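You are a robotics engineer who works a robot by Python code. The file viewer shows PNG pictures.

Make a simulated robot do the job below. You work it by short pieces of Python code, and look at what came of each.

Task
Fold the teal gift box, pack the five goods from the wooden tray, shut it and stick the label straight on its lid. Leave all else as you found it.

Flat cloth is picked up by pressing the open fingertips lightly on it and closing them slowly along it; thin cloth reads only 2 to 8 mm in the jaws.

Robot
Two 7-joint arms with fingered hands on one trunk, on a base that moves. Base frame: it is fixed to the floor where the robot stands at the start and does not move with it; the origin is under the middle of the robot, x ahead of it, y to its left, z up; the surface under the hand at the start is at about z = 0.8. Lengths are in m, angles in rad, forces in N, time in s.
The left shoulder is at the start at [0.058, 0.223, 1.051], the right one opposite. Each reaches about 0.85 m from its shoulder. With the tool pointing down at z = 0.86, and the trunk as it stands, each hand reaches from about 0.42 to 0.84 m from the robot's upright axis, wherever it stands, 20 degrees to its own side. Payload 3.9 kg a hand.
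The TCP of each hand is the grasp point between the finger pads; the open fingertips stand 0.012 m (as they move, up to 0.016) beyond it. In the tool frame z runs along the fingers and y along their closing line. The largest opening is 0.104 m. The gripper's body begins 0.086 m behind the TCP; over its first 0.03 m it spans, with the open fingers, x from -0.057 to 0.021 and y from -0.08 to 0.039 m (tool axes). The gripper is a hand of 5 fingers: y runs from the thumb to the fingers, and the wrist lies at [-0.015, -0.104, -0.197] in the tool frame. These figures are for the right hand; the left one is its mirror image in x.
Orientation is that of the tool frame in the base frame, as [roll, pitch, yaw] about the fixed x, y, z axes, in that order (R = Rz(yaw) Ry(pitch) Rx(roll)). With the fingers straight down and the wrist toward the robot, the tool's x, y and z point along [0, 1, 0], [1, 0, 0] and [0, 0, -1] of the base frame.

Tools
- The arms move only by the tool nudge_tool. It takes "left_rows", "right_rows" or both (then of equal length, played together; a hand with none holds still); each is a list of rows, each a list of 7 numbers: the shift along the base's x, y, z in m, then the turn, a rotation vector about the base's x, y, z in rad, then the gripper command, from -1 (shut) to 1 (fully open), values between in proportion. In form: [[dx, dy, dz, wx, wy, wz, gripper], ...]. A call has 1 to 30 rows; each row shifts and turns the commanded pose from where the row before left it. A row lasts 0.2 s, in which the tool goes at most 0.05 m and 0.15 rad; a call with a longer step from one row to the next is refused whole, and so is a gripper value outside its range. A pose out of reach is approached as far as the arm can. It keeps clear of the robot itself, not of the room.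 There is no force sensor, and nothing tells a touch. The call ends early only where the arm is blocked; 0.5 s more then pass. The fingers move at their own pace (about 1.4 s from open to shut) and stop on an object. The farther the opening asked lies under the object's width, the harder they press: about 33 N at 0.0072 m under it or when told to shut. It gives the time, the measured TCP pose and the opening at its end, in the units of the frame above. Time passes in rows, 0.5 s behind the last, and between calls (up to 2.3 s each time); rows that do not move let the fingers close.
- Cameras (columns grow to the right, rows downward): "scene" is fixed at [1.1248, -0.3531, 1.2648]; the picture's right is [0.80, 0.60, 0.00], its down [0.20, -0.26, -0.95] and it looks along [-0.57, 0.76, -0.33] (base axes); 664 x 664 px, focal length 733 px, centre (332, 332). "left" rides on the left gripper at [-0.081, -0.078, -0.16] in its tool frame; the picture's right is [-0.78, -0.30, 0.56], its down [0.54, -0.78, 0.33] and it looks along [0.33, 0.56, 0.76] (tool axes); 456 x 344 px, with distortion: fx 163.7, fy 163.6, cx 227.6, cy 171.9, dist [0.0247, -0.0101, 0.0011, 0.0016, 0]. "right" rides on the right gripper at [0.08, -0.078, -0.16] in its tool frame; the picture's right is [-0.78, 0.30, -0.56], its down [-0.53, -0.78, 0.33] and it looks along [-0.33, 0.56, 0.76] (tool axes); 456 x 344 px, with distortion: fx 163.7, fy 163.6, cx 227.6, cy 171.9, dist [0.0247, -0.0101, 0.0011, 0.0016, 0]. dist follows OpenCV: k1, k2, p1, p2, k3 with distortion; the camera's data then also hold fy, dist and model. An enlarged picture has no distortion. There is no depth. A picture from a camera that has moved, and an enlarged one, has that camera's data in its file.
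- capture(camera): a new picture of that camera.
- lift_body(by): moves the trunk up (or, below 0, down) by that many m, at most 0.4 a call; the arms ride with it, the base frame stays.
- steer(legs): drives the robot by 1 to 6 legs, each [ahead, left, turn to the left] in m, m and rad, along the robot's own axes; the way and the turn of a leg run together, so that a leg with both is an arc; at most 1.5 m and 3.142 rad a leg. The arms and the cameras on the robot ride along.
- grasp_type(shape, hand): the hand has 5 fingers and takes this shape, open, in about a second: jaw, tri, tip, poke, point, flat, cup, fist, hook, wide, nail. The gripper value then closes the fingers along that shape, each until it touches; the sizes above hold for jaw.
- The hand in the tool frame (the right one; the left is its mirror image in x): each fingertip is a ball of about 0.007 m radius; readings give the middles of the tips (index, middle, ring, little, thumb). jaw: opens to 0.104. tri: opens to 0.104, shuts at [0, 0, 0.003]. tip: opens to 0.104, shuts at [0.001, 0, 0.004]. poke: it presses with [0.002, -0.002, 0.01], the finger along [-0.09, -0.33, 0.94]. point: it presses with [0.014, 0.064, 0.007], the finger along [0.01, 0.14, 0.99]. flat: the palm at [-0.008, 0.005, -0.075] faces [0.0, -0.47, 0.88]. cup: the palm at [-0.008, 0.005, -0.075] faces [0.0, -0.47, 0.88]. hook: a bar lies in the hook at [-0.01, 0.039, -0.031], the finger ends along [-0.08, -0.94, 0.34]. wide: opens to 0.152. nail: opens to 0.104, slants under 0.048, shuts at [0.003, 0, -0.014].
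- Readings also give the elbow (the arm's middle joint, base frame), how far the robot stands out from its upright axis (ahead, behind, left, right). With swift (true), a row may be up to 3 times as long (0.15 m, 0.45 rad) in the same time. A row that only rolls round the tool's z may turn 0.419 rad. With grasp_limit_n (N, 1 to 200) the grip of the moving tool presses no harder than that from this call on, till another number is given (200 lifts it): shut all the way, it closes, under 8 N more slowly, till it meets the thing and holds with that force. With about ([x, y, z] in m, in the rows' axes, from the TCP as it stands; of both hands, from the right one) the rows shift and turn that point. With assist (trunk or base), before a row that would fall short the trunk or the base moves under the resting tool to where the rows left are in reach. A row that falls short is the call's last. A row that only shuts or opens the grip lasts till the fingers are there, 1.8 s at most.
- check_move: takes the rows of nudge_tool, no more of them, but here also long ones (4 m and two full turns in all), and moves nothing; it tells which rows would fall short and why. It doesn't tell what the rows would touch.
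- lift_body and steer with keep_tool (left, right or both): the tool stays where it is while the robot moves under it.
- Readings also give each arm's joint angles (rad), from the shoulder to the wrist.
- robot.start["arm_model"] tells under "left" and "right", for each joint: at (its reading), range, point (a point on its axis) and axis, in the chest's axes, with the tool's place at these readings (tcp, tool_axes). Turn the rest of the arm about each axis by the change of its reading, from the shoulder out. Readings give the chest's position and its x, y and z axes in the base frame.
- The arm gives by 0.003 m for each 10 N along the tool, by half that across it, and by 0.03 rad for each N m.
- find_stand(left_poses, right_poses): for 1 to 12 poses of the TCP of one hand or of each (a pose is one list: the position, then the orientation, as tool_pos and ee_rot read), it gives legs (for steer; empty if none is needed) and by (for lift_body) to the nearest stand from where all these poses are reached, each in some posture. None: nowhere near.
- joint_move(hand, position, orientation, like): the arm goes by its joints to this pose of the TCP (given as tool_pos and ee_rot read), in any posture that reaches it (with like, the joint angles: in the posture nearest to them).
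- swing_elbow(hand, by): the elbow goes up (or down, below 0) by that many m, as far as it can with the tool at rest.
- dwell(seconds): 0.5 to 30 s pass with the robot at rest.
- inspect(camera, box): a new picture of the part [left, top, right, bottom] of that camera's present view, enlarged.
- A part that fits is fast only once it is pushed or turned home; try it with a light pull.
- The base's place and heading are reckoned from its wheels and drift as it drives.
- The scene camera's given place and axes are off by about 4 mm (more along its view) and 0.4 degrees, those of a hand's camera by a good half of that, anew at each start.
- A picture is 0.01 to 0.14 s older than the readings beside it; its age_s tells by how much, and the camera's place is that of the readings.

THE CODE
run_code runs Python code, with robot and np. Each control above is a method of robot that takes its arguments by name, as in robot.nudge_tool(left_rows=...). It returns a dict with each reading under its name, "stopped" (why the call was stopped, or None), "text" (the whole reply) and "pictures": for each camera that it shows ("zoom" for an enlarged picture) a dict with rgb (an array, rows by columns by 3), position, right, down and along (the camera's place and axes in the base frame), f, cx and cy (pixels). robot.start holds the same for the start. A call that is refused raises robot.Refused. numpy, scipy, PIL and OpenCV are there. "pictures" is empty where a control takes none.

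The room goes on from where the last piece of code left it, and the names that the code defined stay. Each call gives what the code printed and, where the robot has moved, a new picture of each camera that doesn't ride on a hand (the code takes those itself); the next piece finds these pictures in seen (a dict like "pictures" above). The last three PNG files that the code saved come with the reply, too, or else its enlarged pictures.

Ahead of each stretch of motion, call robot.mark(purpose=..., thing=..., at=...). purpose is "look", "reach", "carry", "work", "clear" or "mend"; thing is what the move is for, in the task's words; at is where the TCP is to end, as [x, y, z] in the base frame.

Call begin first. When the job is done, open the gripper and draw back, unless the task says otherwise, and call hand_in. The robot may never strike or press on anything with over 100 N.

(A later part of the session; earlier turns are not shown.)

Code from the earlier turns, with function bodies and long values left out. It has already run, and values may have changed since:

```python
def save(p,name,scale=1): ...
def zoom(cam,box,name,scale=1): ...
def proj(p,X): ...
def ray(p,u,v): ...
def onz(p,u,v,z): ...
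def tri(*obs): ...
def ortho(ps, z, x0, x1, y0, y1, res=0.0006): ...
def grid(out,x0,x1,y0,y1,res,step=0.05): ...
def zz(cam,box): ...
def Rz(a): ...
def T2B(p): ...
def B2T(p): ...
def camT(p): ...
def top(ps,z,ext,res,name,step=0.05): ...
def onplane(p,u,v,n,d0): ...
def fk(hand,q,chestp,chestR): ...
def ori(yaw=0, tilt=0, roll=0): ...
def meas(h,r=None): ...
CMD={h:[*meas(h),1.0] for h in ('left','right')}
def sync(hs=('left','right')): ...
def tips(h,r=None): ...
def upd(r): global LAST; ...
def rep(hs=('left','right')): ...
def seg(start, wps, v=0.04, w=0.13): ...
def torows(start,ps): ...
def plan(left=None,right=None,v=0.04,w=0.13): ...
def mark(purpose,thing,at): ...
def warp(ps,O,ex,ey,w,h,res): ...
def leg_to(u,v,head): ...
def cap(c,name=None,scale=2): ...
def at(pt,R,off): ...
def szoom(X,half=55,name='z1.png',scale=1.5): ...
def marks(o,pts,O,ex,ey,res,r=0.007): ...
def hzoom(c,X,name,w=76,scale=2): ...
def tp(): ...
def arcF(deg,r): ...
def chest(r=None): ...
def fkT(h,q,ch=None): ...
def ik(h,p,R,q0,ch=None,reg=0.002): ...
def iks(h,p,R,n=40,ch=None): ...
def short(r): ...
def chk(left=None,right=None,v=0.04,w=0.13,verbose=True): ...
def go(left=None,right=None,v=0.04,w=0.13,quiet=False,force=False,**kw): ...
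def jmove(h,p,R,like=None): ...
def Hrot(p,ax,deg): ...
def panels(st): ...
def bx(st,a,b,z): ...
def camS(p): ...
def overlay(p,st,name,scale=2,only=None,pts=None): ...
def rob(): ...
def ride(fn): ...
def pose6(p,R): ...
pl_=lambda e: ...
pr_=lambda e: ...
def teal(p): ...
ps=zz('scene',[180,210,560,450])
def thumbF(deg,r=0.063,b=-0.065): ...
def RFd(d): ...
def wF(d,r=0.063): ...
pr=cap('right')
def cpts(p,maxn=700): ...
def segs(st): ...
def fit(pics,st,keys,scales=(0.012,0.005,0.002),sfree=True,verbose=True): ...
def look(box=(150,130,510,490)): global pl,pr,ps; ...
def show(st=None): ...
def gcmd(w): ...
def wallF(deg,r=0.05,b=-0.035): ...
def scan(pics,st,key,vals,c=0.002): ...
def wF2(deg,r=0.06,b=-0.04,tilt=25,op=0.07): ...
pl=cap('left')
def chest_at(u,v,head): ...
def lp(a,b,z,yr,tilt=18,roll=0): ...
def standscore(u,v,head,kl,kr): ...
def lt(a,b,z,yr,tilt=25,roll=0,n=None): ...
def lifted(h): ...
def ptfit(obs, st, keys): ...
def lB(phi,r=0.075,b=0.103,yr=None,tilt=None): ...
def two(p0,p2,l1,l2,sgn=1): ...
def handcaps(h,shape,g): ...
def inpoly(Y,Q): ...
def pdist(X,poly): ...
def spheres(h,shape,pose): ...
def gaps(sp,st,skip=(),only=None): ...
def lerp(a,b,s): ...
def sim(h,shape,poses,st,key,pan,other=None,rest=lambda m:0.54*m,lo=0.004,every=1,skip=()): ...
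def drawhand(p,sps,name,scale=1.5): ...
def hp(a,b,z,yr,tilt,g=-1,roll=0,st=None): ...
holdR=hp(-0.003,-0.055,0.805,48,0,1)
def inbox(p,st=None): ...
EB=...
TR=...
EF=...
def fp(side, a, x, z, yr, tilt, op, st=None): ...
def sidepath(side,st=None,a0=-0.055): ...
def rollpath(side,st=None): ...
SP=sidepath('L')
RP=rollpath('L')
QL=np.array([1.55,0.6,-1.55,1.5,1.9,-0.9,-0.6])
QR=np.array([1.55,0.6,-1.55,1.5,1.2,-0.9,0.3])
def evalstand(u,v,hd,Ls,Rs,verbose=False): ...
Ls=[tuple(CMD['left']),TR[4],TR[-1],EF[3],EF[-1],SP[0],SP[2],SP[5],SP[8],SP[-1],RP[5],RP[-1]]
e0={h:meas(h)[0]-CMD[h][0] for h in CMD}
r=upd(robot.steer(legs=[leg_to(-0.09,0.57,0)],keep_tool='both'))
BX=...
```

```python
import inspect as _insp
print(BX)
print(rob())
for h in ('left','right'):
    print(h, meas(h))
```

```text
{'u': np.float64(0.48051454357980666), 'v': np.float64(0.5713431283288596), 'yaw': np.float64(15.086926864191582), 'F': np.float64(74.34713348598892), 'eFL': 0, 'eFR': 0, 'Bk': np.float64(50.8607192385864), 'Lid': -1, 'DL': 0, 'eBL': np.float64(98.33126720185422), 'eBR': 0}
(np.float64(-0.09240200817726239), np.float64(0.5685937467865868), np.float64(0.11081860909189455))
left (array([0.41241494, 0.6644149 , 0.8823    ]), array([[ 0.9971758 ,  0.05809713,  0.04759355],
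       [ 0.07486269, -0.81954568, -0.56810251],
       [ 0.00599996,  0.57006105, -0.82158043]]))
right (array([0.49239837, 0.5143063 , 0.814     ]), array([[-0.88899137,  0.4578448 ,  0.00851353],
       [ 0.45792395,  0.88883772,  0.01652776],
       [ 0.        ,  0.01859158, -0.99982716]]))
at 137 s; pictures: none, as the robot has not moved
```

```python
look(); show()
def pw(W):
    for w_ in W:
        R_=w_[1]; yv=R_[:,1]; zt=R_[:,2]
        xv=R_[:,0]
        yaw=np.degrees(np.arctan2(-xv[0],xv[1])); 
        print(inbox(w_[0]), 'yr %.0f'%((yaw-BX['yaw']+180)%360-180), 'tilt %.0f'%np.degrees(np.arccos(-zt[2])), 'g %.2f'%w_[2], w_[3:] )
print('TR'); pw(TR); print('EF'); pw(EF); print('EB'); pw(EB)
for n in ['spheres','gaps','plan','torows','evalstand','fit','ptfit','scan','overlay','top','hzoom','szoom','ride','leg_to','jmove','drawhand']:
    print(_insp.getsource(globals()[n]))
```

```text
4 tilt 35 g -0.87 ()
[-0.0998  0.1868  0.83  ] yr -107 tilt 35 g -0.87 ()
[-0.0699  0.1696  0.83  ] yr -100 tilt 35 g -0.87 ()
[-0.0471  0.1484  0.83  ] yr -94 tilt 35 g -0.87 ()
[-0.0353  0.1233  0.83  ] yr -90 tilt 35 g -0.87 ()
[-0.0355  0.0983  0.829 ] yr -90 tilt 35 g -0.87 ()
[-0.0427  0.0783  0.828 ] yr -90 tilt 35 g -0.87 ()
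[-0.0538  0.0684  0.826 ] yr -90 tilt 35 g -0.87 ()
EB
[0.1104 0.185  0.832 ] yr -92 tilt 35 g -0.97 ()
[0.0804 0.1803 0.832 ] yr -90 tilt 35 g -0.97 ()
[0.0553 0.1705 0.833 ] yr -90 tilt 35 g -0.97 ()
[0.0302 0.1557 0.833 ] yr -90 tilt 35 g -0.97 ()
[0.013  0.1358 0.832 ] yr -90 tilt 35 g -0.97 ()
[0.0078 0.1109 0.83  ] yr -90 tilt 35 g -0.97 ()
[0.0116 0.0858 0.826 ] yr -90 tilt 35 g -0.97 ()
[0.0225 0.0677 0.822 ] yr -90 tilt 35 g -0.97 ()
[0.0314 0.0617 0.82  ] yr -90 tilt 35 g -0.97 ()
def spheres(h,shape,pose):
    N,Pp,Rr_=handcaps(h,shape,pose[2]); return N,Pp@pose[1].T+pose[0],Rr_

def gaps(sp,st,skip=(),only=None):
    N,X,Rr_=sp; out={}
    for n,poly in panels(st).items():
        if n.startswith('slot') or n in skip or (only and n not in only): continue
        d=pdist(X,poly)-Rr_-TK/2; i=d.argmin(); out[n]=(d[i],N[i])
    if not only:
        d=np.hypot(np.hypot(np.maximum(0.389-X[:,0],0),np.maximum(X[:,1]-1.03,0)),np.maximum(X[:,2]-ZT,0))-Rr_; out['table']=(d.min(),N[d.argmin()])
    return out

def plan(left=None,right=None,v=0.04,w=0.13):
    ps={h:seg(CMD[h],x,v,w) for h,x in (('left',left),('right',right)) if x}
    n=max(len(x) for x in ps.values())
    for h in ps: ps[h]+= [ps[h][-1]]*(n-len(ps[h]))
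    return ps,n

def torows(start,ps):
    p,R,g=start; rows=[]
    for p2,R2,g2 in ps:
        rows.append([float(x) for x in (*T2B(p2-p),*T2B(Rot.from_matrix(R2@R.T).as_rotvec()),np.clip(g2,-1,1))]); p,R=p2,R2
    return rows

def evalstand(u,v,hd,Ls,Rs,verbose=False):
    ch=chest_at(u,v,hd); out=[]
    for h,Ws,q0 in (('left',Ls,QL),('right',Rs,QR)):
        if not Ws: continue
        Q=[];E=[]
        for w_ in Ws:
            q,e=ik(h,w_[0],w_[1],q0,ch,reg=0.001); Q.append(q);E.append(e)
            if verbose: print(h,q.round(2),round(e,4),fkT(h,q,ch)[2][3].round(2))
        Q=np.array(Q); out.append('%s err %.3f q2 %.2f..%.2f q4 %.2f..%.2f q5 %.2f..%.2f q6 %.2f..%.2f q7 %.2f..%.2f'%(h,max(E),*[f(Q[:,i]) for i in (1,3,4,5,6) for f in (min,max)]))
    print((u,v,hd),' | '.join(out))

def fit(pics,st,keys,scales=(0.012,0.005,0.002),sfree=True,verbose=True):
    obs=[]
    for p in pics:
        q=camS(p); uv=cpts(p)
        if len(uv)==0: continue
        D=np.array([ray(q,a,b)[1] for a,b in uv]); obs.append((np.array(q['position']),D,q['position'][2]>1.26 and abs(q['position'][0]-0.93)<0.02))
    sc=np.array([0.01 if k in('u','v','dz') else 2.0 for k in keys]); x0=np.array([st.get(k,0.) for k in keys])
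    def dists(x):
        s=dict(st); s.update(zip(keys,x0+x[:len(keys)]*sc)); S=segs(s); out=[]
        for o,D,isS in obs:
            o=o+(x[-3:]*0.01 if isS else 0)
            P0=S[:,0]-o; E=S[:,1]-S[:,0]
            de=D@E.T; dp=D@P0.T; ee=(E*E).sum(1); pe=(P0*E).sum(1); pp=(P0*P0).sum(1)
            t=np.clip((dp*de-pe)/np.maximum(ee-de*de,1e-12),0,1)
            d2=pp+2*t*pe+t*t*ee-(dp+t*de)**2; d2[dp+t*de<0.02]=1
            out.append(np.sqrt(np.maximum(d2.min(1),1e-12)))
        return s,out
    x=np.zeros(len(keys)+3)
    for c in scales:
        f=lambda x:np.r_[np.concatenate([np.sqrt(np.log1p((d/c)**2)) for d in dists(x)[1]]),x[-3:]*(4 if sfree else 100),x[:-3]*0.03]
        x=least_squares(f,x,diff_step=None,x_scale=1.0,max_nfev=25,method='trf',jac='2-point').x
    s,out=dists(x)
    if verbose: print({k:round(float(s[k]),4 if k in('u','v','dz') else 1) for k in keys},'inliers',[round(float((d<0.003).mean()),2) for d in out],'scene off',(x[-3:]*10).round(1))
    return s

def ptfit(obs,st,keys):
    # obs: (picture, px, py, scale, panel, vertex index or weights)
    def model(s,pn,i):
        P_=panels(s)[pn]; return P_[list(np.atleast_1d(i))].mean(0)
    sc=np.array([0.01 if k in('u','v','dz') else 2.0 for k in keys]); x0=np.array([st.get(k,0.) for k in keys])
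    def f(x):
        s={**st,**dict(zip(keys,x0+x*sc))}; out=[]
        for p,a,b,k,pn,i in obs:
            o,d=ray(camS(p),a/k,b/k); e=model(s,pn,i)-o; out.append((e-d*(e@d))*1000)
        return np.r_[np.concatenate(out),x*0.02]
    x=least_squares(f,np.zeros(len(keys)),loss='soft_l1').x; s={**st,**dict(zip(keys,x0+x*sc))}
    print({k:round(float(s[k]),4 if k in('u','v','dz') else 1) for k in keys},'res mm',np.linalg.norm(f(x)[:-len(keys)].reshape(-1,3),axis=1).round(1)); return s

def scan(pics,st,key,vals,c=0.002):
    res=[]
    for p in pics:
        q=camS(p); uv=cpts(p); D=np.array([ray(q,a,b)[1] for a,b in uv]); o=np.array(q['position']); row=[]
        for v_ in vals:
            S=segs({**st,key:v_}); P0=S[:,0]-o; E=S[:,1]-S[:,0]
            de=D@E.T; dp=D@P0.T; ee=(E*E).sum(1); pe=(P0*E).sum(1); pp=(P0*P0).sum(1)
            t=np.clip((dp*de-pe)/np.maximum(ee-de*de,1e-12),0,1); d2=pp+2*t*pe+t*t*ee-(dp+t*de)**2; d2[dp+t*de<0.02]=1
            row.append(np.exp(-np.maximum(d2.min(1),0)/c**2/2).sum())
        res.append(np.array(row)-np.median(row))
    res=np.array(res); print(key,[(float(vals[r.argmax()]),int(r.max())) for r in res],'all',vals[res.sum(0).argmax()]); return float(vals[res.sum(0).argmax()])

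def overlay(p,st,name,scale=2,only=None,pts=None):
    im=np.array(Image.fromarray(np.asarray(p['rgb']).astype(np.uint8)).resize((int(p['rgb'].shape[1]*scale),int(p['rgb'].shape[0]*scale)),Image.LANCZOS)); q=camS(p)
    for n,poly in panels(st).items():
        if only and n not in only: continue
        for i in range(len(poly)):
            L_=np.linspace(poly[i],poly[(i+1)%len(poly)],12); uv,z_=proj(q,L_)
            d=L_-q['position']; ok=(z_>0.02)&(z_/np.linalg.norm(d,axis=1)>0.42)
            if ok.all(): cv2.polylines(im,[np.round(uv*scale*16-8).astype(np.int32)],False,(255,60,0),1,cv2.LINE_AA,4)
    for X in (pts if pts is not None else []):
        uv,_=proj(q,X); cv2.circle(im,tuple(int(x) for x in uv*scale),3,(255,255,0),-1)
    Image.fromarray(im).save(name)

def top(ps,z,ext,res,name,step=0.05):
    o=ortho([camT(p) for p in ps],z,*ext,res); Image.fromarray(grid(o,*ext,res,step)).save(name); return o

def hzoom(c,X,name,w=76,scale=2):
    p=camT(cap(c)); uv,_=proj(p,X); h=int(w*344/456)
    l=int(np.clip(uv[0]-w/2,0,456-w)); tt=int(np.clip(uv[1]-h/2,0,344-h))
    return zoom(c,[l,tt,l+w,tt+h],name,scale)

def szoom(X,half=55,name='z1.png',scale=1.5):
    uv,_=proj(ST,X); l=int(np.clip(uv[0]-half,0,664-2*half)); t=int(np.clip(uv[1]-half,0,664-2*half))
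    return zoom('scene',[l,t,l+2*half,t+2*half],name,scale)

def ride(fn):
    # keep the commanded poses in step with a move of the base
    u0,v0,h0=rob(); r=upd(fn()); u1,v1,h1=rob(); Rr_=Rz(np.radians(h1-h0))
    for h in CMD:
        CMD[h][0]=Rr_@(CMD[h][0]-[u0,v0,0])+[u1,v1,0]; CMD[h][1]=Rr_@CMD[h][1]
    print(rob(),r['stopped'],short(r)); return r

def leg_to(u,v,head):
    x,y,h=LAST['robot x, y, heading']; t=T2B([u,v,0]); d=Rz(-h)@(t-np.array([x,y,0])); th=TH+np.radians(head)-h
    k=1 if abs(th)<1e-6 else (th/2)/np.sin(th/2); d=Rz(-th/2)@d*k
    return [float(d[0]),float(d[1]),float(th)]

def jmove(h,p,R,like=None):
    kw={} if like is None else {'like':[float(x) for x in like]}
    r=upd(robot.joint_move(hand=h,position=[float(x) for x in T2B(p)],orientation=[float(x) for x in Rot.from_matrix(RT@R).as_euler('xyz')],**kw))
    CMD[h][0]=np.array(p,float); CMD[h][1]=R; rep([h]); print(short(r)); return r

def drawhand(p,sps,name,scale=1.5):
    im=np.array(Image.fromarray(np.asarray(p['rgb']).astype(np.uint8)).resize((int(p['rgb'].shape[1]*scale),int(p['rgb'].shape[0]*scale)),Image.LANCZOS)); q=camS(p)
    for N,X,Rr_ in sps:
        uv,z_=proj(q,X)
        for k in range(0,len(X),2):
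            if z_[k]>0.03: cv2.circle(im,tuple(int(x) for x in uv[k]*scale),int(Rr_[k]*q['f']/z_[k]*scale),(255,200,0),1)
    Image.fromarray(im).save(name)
at 140 s; pictures: z1.png, z2.png, z3.png
```

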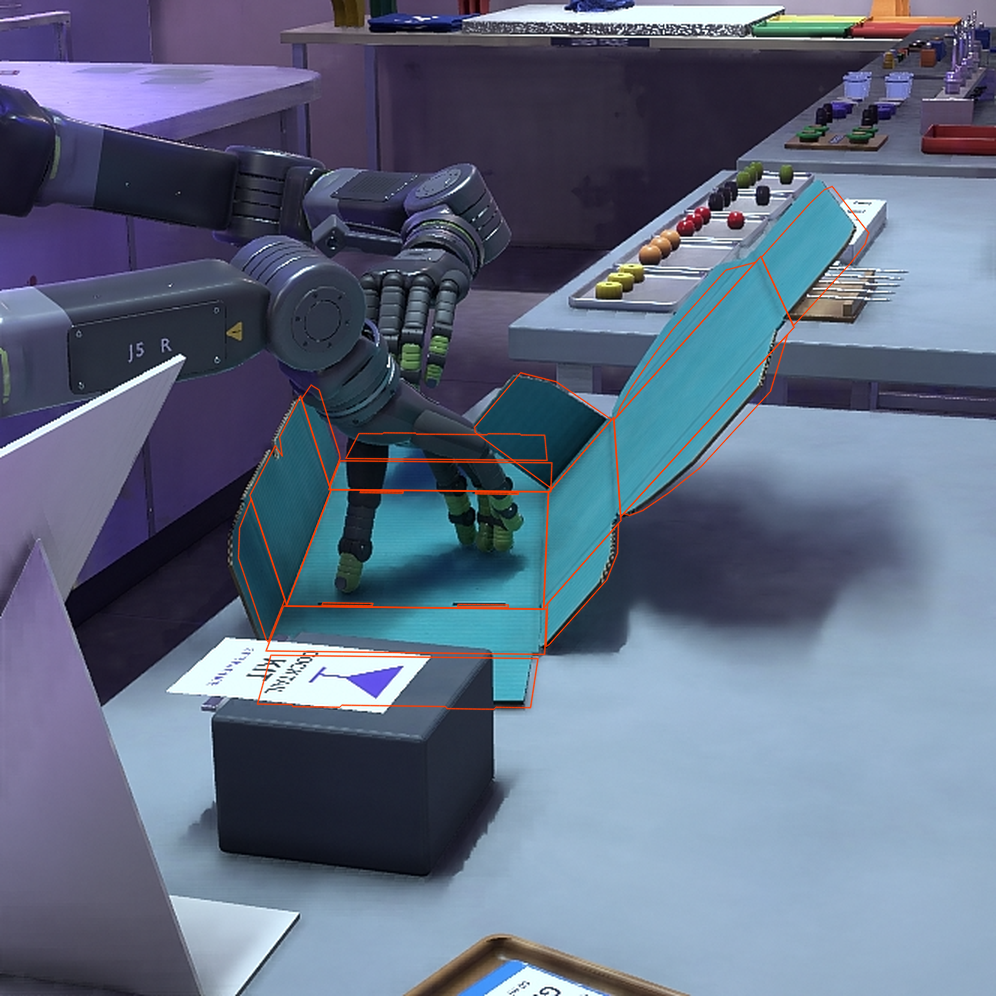

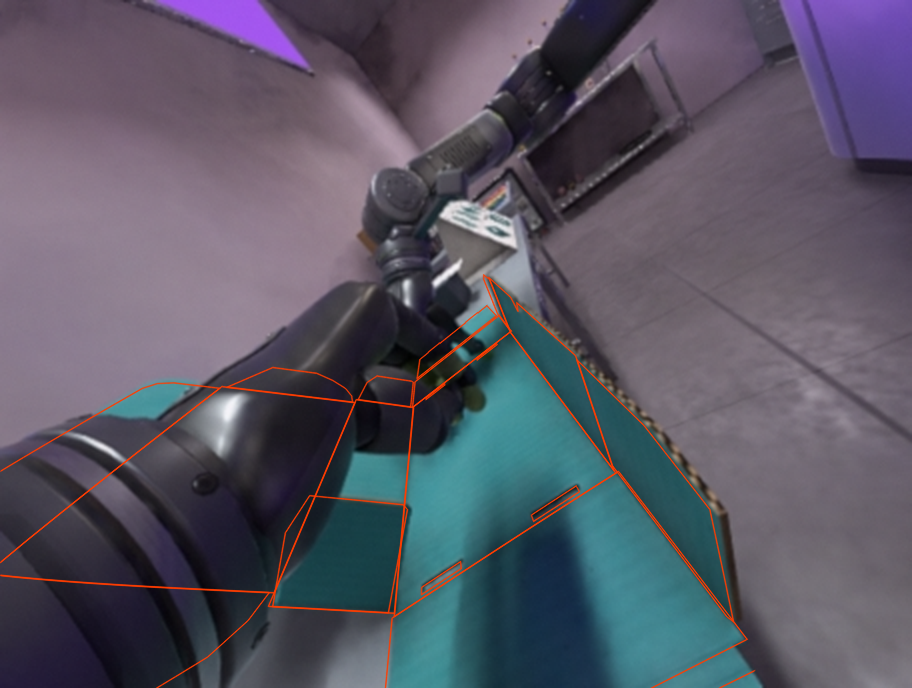

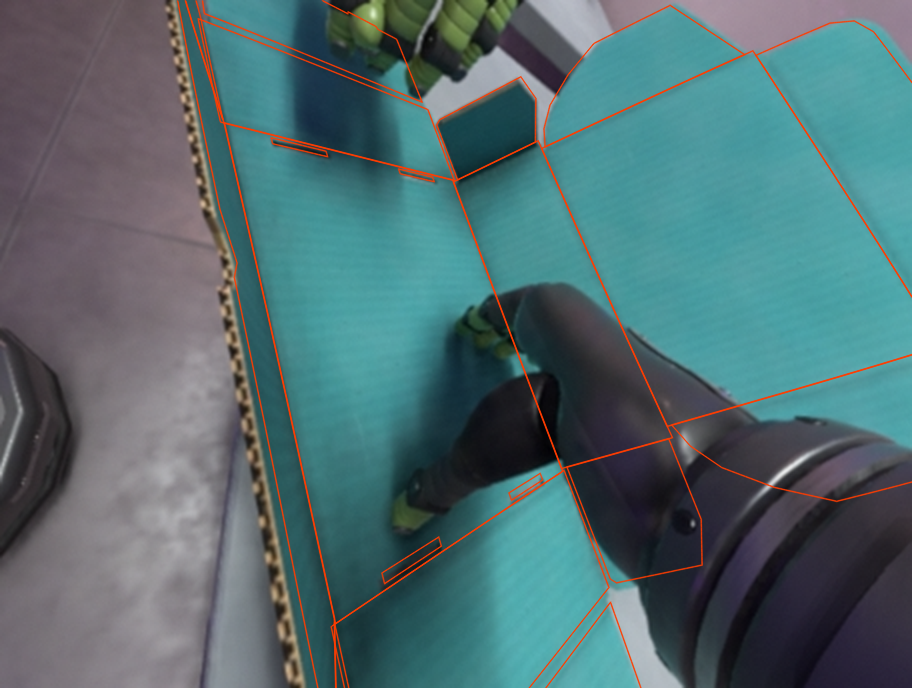

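```python
print('TR'); pw(TR); print('EF'); pw(EF)
G=gcmd(0.007)
oth=spheres('right','jaw',(meas('right')[0],meas('right')[1],1))
s_=sim('left','jaw',TR[2:]+EF,BX,'eFL',['earFL'],oth)
print(chk(left=TR[3:]+EF))
```

```text
TR
[0.0142 0.0679 0.826 ] yr -90 tilt 35 g -0.87 ()
[-0.0157  0.0781  0.84  ] yr -94 tilt 35 g -0.87 ()
[-0.0405  0.1083  0.88  ] yr -100 tilt 35 g -0.87 ()
[-0.085   0.1637  0.898 ] yr -108 tilt 35 g -0.87 ()
[-0.1396  0.2042  0.89  ] yr -116 tilt 35 g -0.87 ()
[-0.1566  0.2113  0.855 ] yr -118 tilt 35 g -0.87 ()
[-0.1546  0.2093  0.832 ] yr -118 tilt 35 g -0.87 ()
EF
[-0.1277  0.2011  0.83  ] yr -114 tilt 35 g -0.87 ()
[-0.0998  0.1868  0.83  ] yr -107 tilt 35 g -0.87 ()
[-0.0699  0.1696  0.83  ] yr -100 tilt 35 g -0.87 ()
[-0.0471  0.1484  0.83  ] yr -94 tilt 35 g -0.87 ()
[-0.0353  0.1233  0.83  ] yr -90 tilt 35 g -0.87 ()
[-0.0355  0.0983  0.829 ] yr -90 tilt 35 g -0.87 ()
[-0.0427  0.0783  0.828 ] yr -90 tilt 35 g -0.87 ()
[-0.0538  0.0684  0.826 ] yr -90 tilt 35 g -0.87 ()
0 eFL 0 tt 53 {}
1 eFL 0 tt 17 {}
2 eFL 0 t2 21 {}
3 eFL 0 t3 10 {}
4 eFL 0 f3 5 {}
5 eFL 26 f3 1 {}
6 eFL 56 f3 0 {}
7 eFL 76 f3 1 {}
8 eFL 96 f1 1 {}
9 eFL 118 t0 2 {}
10 eFL 138 t0 1 {}
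11 eFL 152 t0 1 {}
12 eFL 164 t0 2 {}
14 rows; every row is in reach
True
at 142 s; pictures: scene
```

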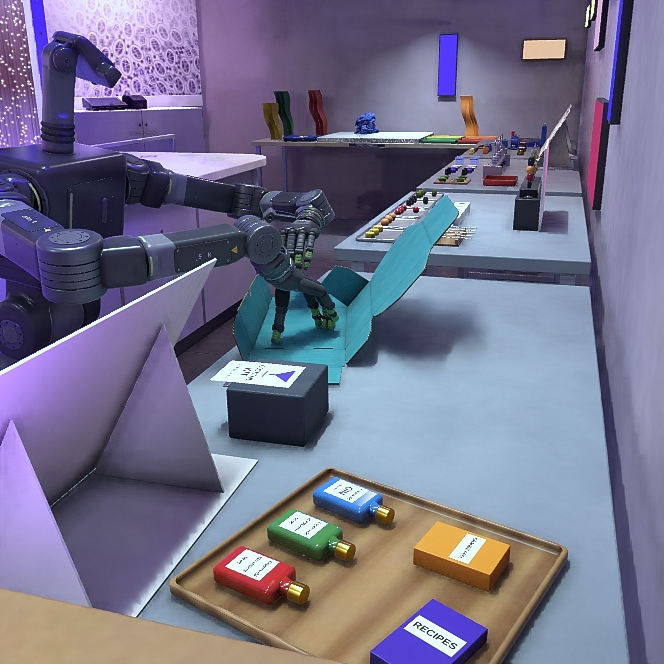

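```python
endF=hp(-0.049,0.0725,0.827,-90,35,G)
mark('work','front-left ear of the gift box',endF[0])
go(left=TR[3:]+EF[:-1]+[endF],v=0.035)
look(); 
st=dict(BX,eFL=158); scan([pl,pr,ps],st,'eFL',np.arange(120,180,2.)); scan([pl,pr,ps],st,'F',np.arange(60,120,1.)); show(st)
```

```text
t 145.6 stopped: None
left pos [0.4145 0.6244 0.8305] err mm [ 0.2 -4.2  3.5] rot err [ 0.008 -0.005 -0.004] w 0.0026 elbow [0.16 1.04 0.95] q [ 1.24  0.89 -1.28  1.78  2.22 -0.53 -1.06]
eFL [(120.0, 2), (120.0, 0), (148.0, 5)] all 148.0
F [(119.0, 0), (91.0, 37), (119.0, 7)] all 90.0
at 146 s; pictures: scene, z1.png, z2.png, z3.png
```

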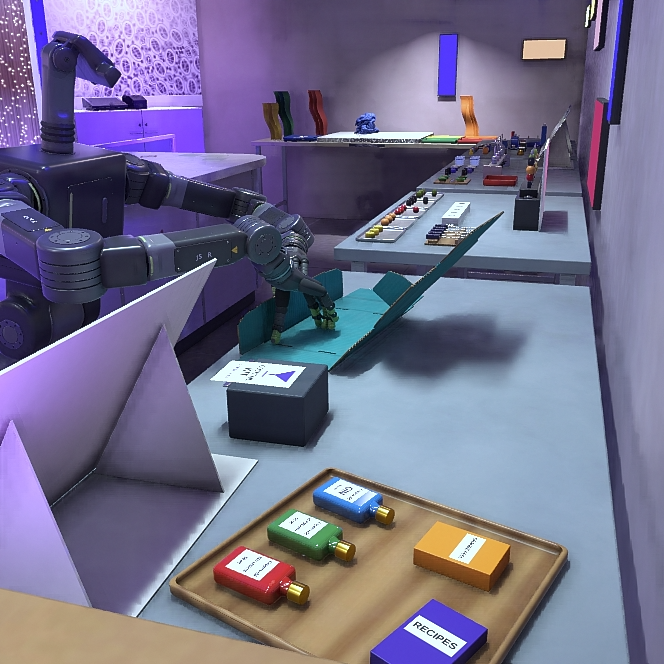

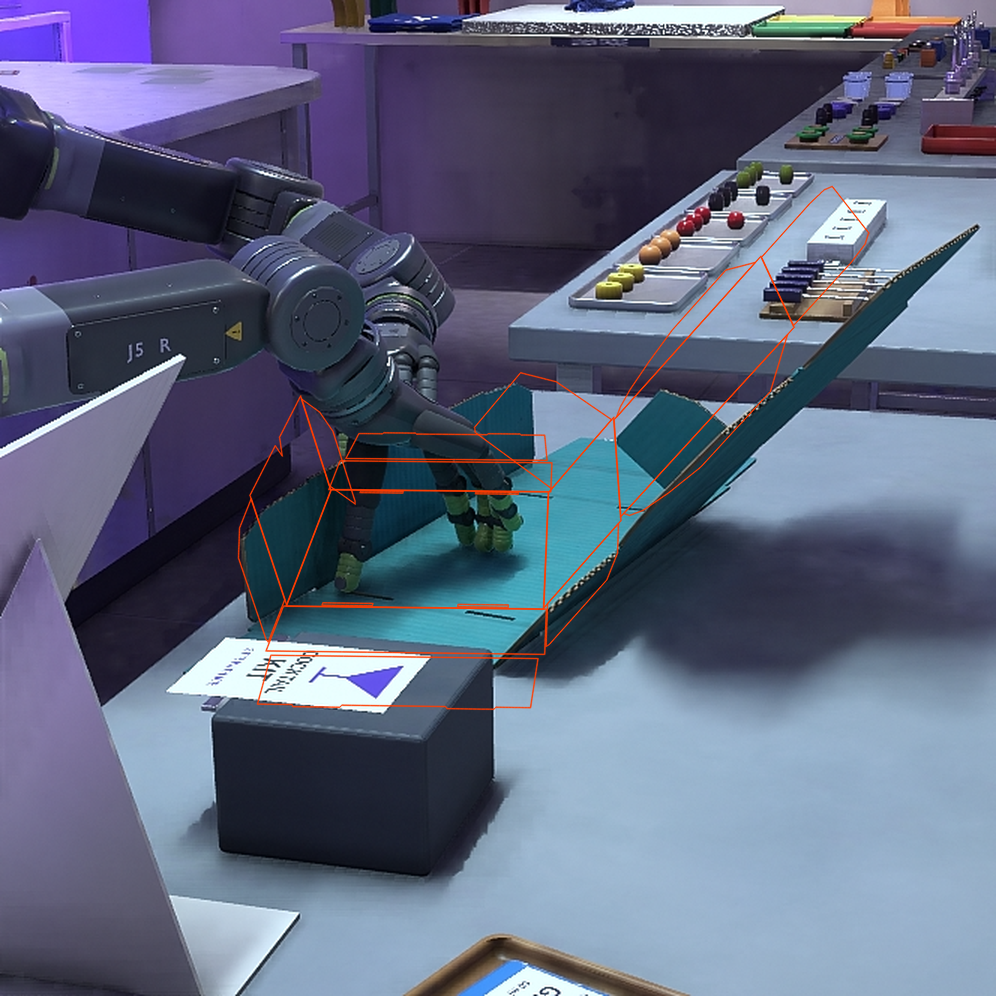

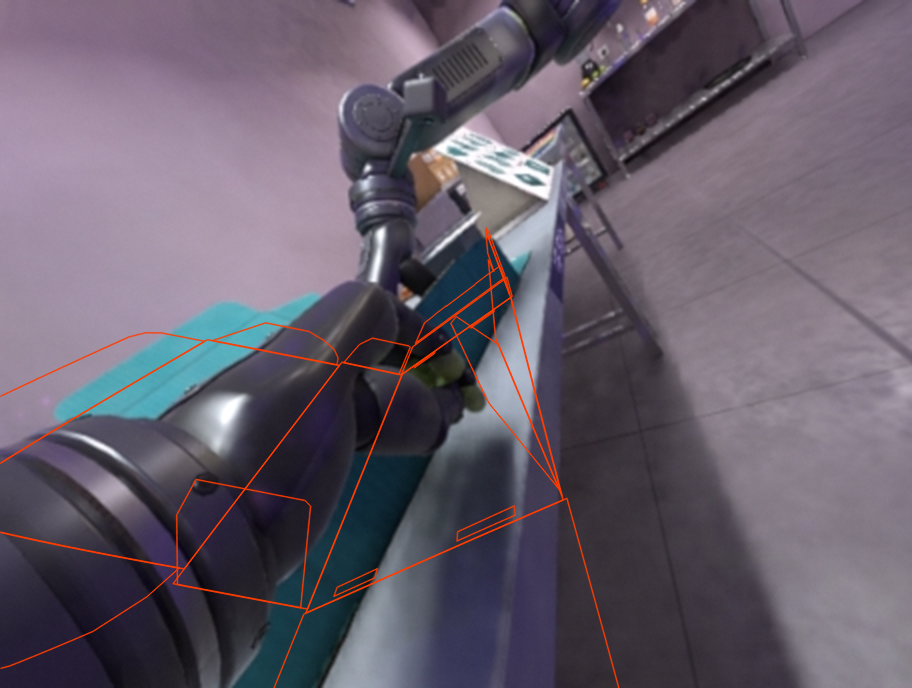

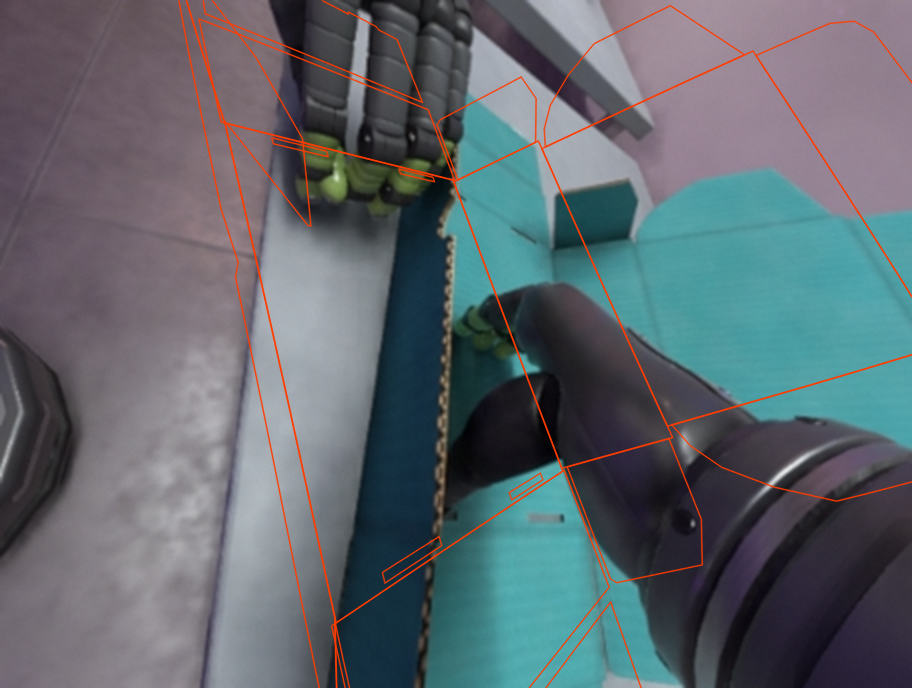

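```python
st=dict(BX,u=0.54,v=0.575,yaw=-17,F=88,eFL=0)
st=ptfit([(pr,522,235,2,'slotL1',[0,1,2,3]),(pr,546,518,2,'slotR1',[0,1,2,3]),(pr,553,249,2,'earBL',0),(pr,636,238,2,'earBL',5),(ps,490,615,1.5,'slotR1',[0,1,2,3]),(ps,630,508,1.5,'slotL1',[0,1,2,3])],st,['u','v','yaw','Bk'])
scan([pl,pr,ps],st,'F',np.arange(60,120,1.))
st=fit([pl,pr,ps],st,['u','v','yaw','F','Bk','eFL','eBL'],scales=(0.006,0.003,0.002),sfree=False); show(st); rep(['left','right']); print(inbox(meas('left')[0],st),inbox(meas('right')[0],st)); print([inbox(x,st) for x in tips('right')]);print([inbox(x,st) for x in tips('left')])
```

```text
{'u': 0.5437, 'v': 0.5717, 'yaw': -9.4, 'Bk': 45.9} res mm [0.2 0.9 0.  8.1 2.2 8.2]
F [(60.0, 1), (79.0, 72), (90.0, 33)] all 90.0
{'u': 0.546, 'v': 0.5705, 'yaw': -9.1, 'F': 87.8, 'Bk': 48.4, 'eFL': -0.6, 'eBL': 99.2} inliers [0.4, 0.44, 0.33] scene off [ 0.2 -0.  -0.1]
t 145.6 stopped: None
left pos [0.4145 0.6244 0.8305] err mm [ 0.2 -4.2  3.5] rot err [ 0.008 -0.005 -0.004] w 0.0026 elbow [0.16 1.04 0.95] q [ 1.24  0.89 -1.28  1.78  2.22 -0.53 -1.06]
right pos [0.4914 0.5141 0.8137] err mm [-0.1  1.   8.7] rot err [ 0.017 -0.009 -0.001] w 0.0967 elbow [0.25 0.19 1.  ] q [ 1.56  0.57 -1.43  1.48  1.56 -0.95 -0.24]
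[-0.1383  0.0324  0.8305] [-0.045  -0.0643  0.8137]
[array([-0.0321, -0.0064,  0.8128]), array([-0.0158, -0.0117,  0.8108]), array([ 3.000e-04, -1.550e-02,  8.146e-01]), array([ 0.0133, -0.0252,  0.8336]), array([-0.0637, -0.1211,  0.8123])]
[array([-0.1437,  0.0301,  0.8303]), array([-0.1297,  0.0388,  0.8314]), array([-0.1094,  0.0345,  0.8367]), array([-0.0979,  0.0453,  0.8489]), array([-0.1351,  0.0271,  0.8421])]
at 146 s; pictures: z1.png, z2.png, z3.png
```

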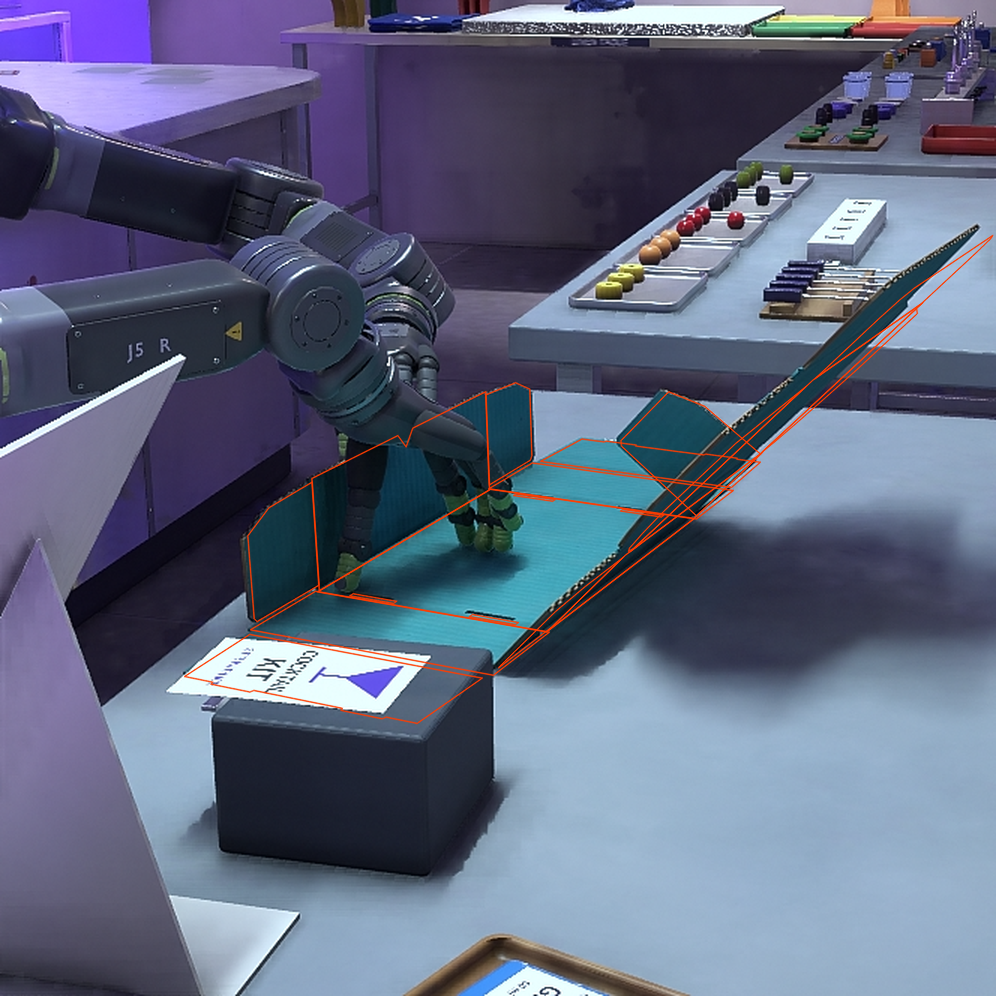

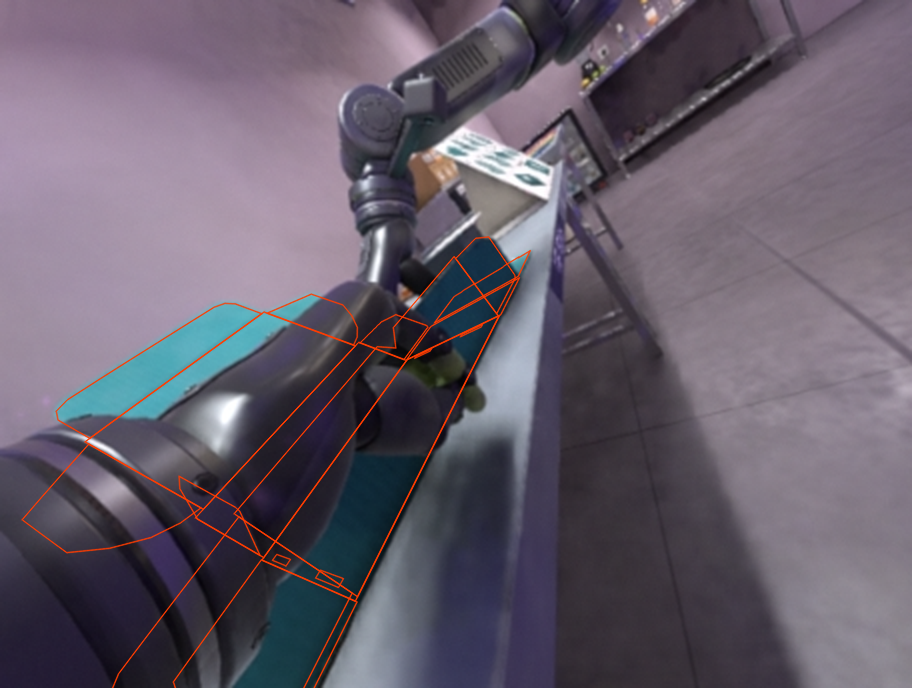

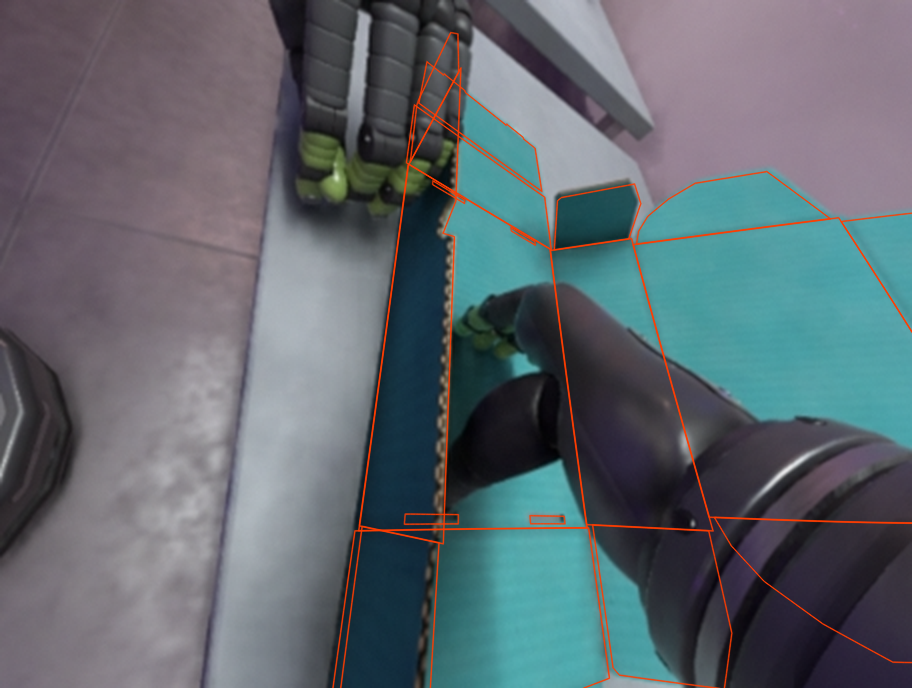

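```python
BX=dict(st,F=75,eFL=0)
def boxd(sp,lo,hi):
    N,X,Rr_=sp; d=np.linalg.norm(np.maximum(np.maximum(np.array(lo)-X,X-np.array(hi)),0),axis=1)-Rr_; return round(d.min()*1000),str(N[d.argmin()])
DISP=([0.495,0.085,0.8],[0.655,0.22,0.877])
def ip(h,a,b,z,yr,tilt,op,roll=0,st=None):
    # pose by the index tip
    st=st or BX; R_=ori(st['yaw']+yr,tilt,roll); return (at(bx(st,a,b,z),R_,[0.006 if h=='right' else -0.006,0.007+op/2,0.004]),R_,gcmd(op))
holdL=hp(-0.01,0.06,0.803,-60,0.5,1)
oth=spheres('left','jaw',(holdL[0]+[0,0,0.0115],holdL[1],1)); print({k:(round(v[0]*1000),str(v[1])) for k,v in gaps(oth,BX).items() if v[0]<0.015})
for yr,tl in ((15,0),(15,10),(30,10)):
    print(yr,tl)
    EBR=[ip('right',0.15,-0.215,0.895,yr,tl,0.07),ip('right',0.152,-0.205,0.85,yr,tl,0.07),ip('right',0.145,-0.195,0.835,yr,tl,0.07),ip('right',0.125,-0.192,0.835,yr,tl,0.07),ip('right',0.10,-0.186,0.838,yr,tl,0.065),ip('right',0.078,-0.172,0.84,yr,tl,0.055),ip('right',0.058,-0.152,0.84,yr,tl,0.04),ip('right',0.042,-0.125,0.838,yr,tl,0.02),ip('right',0.032,-0.095,0.834,yr,tl,0.007),ip('right',0.04,-0.07,0.828,yr,tl,0.007),ip('right',0.055,-0.06,0.824,yr,tl,0.007),ip('right',0.065,-0.06,0.82,yr,tl,0.007)]
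    sim('right','jaw',EBR,BX,'eBR',['earBR'],oth); print([boxd(spheres('right','jaw',w_),*DISP) for w_ in EBR[:4]])
```

```text
{'base': (0, 'tt'), 'outL': (10, 'tt'), 'table': (3, 'tt')}
15 0
0 eBR 0 t0 44 {}
1 eBR 0 t0 17 {}
2 eBR 0 f0 9 {}
3 eBR 18 f0 1 {}
4 eBR 48 f0 2 {}
5 eBR 68 f0 2 {}
6 eBR 84 f0 1 {}
7 eBR 104 f0 0 {}
8 eBR 128 f0 2 {}
9 eBR 146 f0 1 {}
10 eBR 160 f1 1 {}
11 eBR 170 f1 2 {}
[(70, 't3'), (69, 'f3'), (78, 'f3'), (84, 'f3')]
15 10
0 eBR 0 t0 44 {}
1 eBR 0 t0 17 {}
2 eBR 0 f0 6 {}
3 eBR 24 f0 0 {}
4 eBR 52 f0 2 {}
5 eBR 66 f0 1 {}
6 eBR 82 f0 1 {}
7 eBR 104 f0 2 {}
8 eBR 126 f0 2 {}
9 eBR 144 f0 1 {}
10 eBR 158 t0 2 {}
11 eBR 166 f1 1 {}
[(69, 't3'), (67, 'f3'), (76, 'palm'), (82, 'palm')]
30 10
0 eBR 0 t0 44 {}
1 eBR 0 t0 17 {}
2 eBR 0 f0 6 {}
3 eBR 22 f0 0 {}
4 eBR 48 f0 1 {}
5 eBR 64 f0 1 {}
6 eBR 82 f0 1 {}
7 eBR 104 f0 0 {}
8 eBR 126 f0 1 {}
9 eBR 146 f1 2 {}
10 eBR 160 f1 1 {}
11 eBR 170 t2 1 {}
[(70, 'tt'), (69, 'palm'), (70, 'palm'), (75, 'flange')]
at 146 s; pictures: none, as the robot has not moved
```

```python
def both(left,right,st=None,v=0.04,w=0.13,lo=0.006,shapes=('jaw','jaw')):
    st=st or BX; P_,n=plan(left,right,v,w)
    for i in range(n):
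        S_={h:spheres(h,shapes[h=='right'],P_[h][i] if h in P_ else (*meas(h),CMD[h][2])) for h in ('left','right')}
        a,b=S_['left'],S_['right']; d=np.linalg.norm(a[1][:,None]-b[1],axis=2)-a[2][:,None]-b[2]
        out={h[0]:{k:(round(x[0]*1000),str(x[1])) for k,x in gaps(S_[h],st).items() if x[0]<lo} for h in P_}
        dd=min(boxd(a,*DISP),boxd(b,*DISP))
        print(i,'hands',round(d.min()*1000),out,('disp',dd) if dd[0]<30 else '')
yr,tl=15,5
EBR=[ip('right',0.135,-0.205,0.895,yr,tl,0.07),ip('right',0.152,-0.203,0.86,yr,tl,0.07),ip('right',0.145,-0.195,0.835,yr,tl,0.07),ip('right',0.125,-0.192,0.835,yr,tl,0.07),ip('right',0.10,-0.186,0.838,yr,tl,0.065),ip('right',0.078,-0.172,0.84,yr,tl,0.055),ip('right',0.06,-0.152,0.84,yr,tl,0.04),ip('right',0.048,-0.125,0.838,yr,tl,0.02),ip('right',0.04,-0.097,0.834,yr,tl,0.007),ip('right',0.044,-0.075,0.828,yr,tl,0.007),ip('right',0.056,-0.066,0.824,yr,tl,0.007)]
holdL=hp(-0.01,0.06,0.804,-60,0.5,1)
Lp=[hp(-0.158,0.04,0.85,-66,33,G)+(1,),hp(-0.16,0.06,0.905,-65,25,-0.5)+(2,),hp(-0.11,0.07,0.915,-63,15,0.2)+(2,),hp(-0.03,0.065,0.905,-60,4,1)+(3,),hp(-0.01,0.06,0.86,-60,0.5,1)+(2,),hp(-0.01,0.06,0.822,-60,0.5,1)+(1,),holdL+(2,)]
Rp=[(None,None,None,1),hp(-0.035,-0.068,0.86,70,1,1)+(2,),hp(-0.01,-0.10,0.905,55,3,0.8)+(2,),hp(0.06,-0.19,0.905,28,5,0.5)+(4,),EBR[0]+(2,),EBR[1]+(1,),EBR[2]+(1,)]
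both(Lp,Rp); chk(Lp,Rp)
evalstand(*rob(),[w_[:3] for w_ in Lp],[w_[:3] for w_ in Rp[1:]]+EBR)
oth=spheres('left','jaw',(holdL[0]+[0,0,0.0105],holdL[1],1))
_=sim('right','jaw',EBR,BX,'eBR',['earBR'],oth)
```

```text
0 hands 90 {'l': {}, 'r': {'base': (-9, 'tt'), 'outR': (-2, 'tt'), 'table': (-6, 't1')}} 
1 hands 98 {'l': {}, 'r': {}} 
2 hands 106 {'l': {}, 'r': {}} 
3 hands 107 {'l': {}, 'r': {}} 
4 hands 112 {'l': {}, 'r': {}} 
5 hands 122 {'l': {}, 'r': {}} 
6 hands 133 {'l': {}, 'r': {}} 
7 hands 146 {'l': {}, 'r': {}} 
8 hands 174 {'l': {}, 'r': {}} 
9 hands 193 {'l': {}, 'r': {}} 
10 hands 211 {'l': {}, 'r': {}} 
11 hands 193 {'l': {'base': (-1, 'tt'), 'table': (1, 'tt')}, 'r': {}} 
12 hands 178 {'l': {'base': (-9, 'tt'), 'table': (-8, 'tt')}, 'r': {}} 
13 rows; every row is in reach
(np.float64(-0.09236780616292982), np.float64(0.5686877160486654), np.float64(0.11081860909189455)) left err 0.000 q2 0.42..0.99 q4 1.08..1.90 q5 1.89..2.14 q6 -1.05..-0.56 q7 -0.93..-0.55 | right err 0.000 q2 0.43..0.73 q4 1.23..1.59 q5 0.85..1.58 q6 -1.16..-0.94 q7 -0.21..1.01
0 eBR 0 t0 37 {}
1 eBR 0 t0 18 {}
2 eBR 0 f0 8 {}
3 eBR 22 f0 1 {}
4 eBR 50 f0 2 {}
5 eBR 68 f0 3 {}
6 eBR 84 f0 2 {}
7 eBR 106 f0 2 {}
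8 eBR 128 f0 1 {}
9 eBR 144 f0 0 {}
10 eBR 156 f1 0 {}
at 148 s; pictures: scene
```

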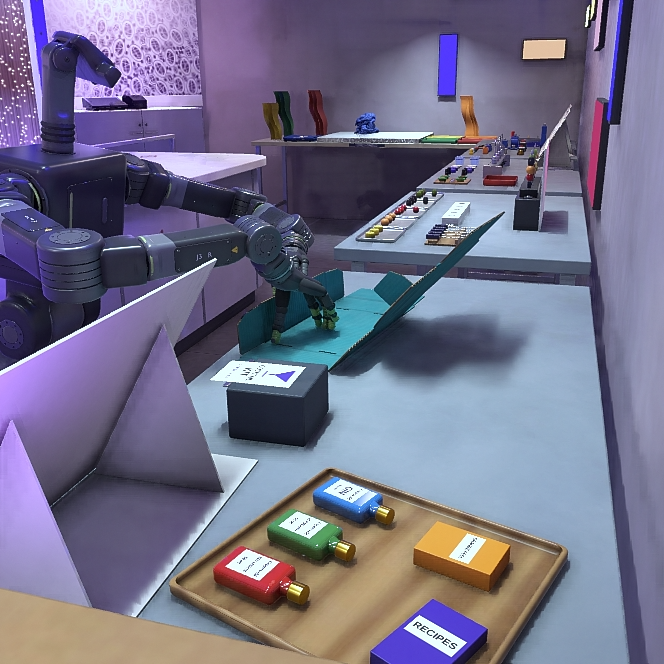

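```python
holdL=hp(-0.01,0.045,0.804,-60,0.5,1)
Lp[3:]=[hp(-0.03,0.05,0.905,-60,4,1)+(3,),hp(-0.01,0.045,0.86,-60,0.5,1)+(2,),hp(-0.01,0.045,0.822,-60,0.5,1)+(1,),holdL+(2,)]
oth=spheres('left','jaw',(holdL[0]+[0,0,0.0105],holdL[1],1))
_=sim('right','jaw',EBR[-4:],dict(BX,eBR=100),'eBR',['earBR'],oth)
mark('reach','floor of the gift box (left holds) and its rear-right ear',holdL[0])
go(Lp,Rp)
look(); BX=fit([pl,pr,ps],BX,['u','v','yaw','F','Bk','eFL','eBL'],scales=(0.006,0.003,0.002),sfree=False); show(); print([inbox(x) for x in tips('left')])
```

```text
0 eBR 106 f0 2 {}
1 eBR 128 f0 1 {}
2 eBR 144 f0 0 {}
3 eBR 156 f1 0 {}
t 152.6 stopped: None
left pos [0.5452 0.6105 0.8131] err mm [ 1.9 -6.1  9.1] rot err [-0.012 -0.014 -0.007] w 0.0984 elbow [0.27 0.9  1.03] q [ 1.67  0.39 -1.59  1.1   1.92 -0.93 -0.65]
right pos [0.6176 0.3455 0.8437] err mm [0.7 0.8 8.4] rot err [ 0.002 -0.018  0.006] w 0.071 elbow [0.23 0.16 1.03] q [ 1.64  0.67 -1.48  1.29  1.06 -0.94  0.65]
{'u': 0.5448, 'v': 0.5735, 'yaw': -9.5, 'F': 75.7, 'Bk': 49.6, 'eFL': 130.0, 'eBL': 72.7} inliers [0.5, 0.35, 0.4] scene off [ 0.  0. -0.]
[array([ 0.0179, -0.0177,  0.8115]), array([ 0.0327, -0.008 ,  0.8109]), array([ 4.870e-02, -8.000e-04,  8.147e-01]), array([0.0564, 0.0108, 0.8327]), array([-0.0355,  0.0882,  0.8104])]
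at 153 s; pictures: scene, z1.png, z2.png, z3.png
```

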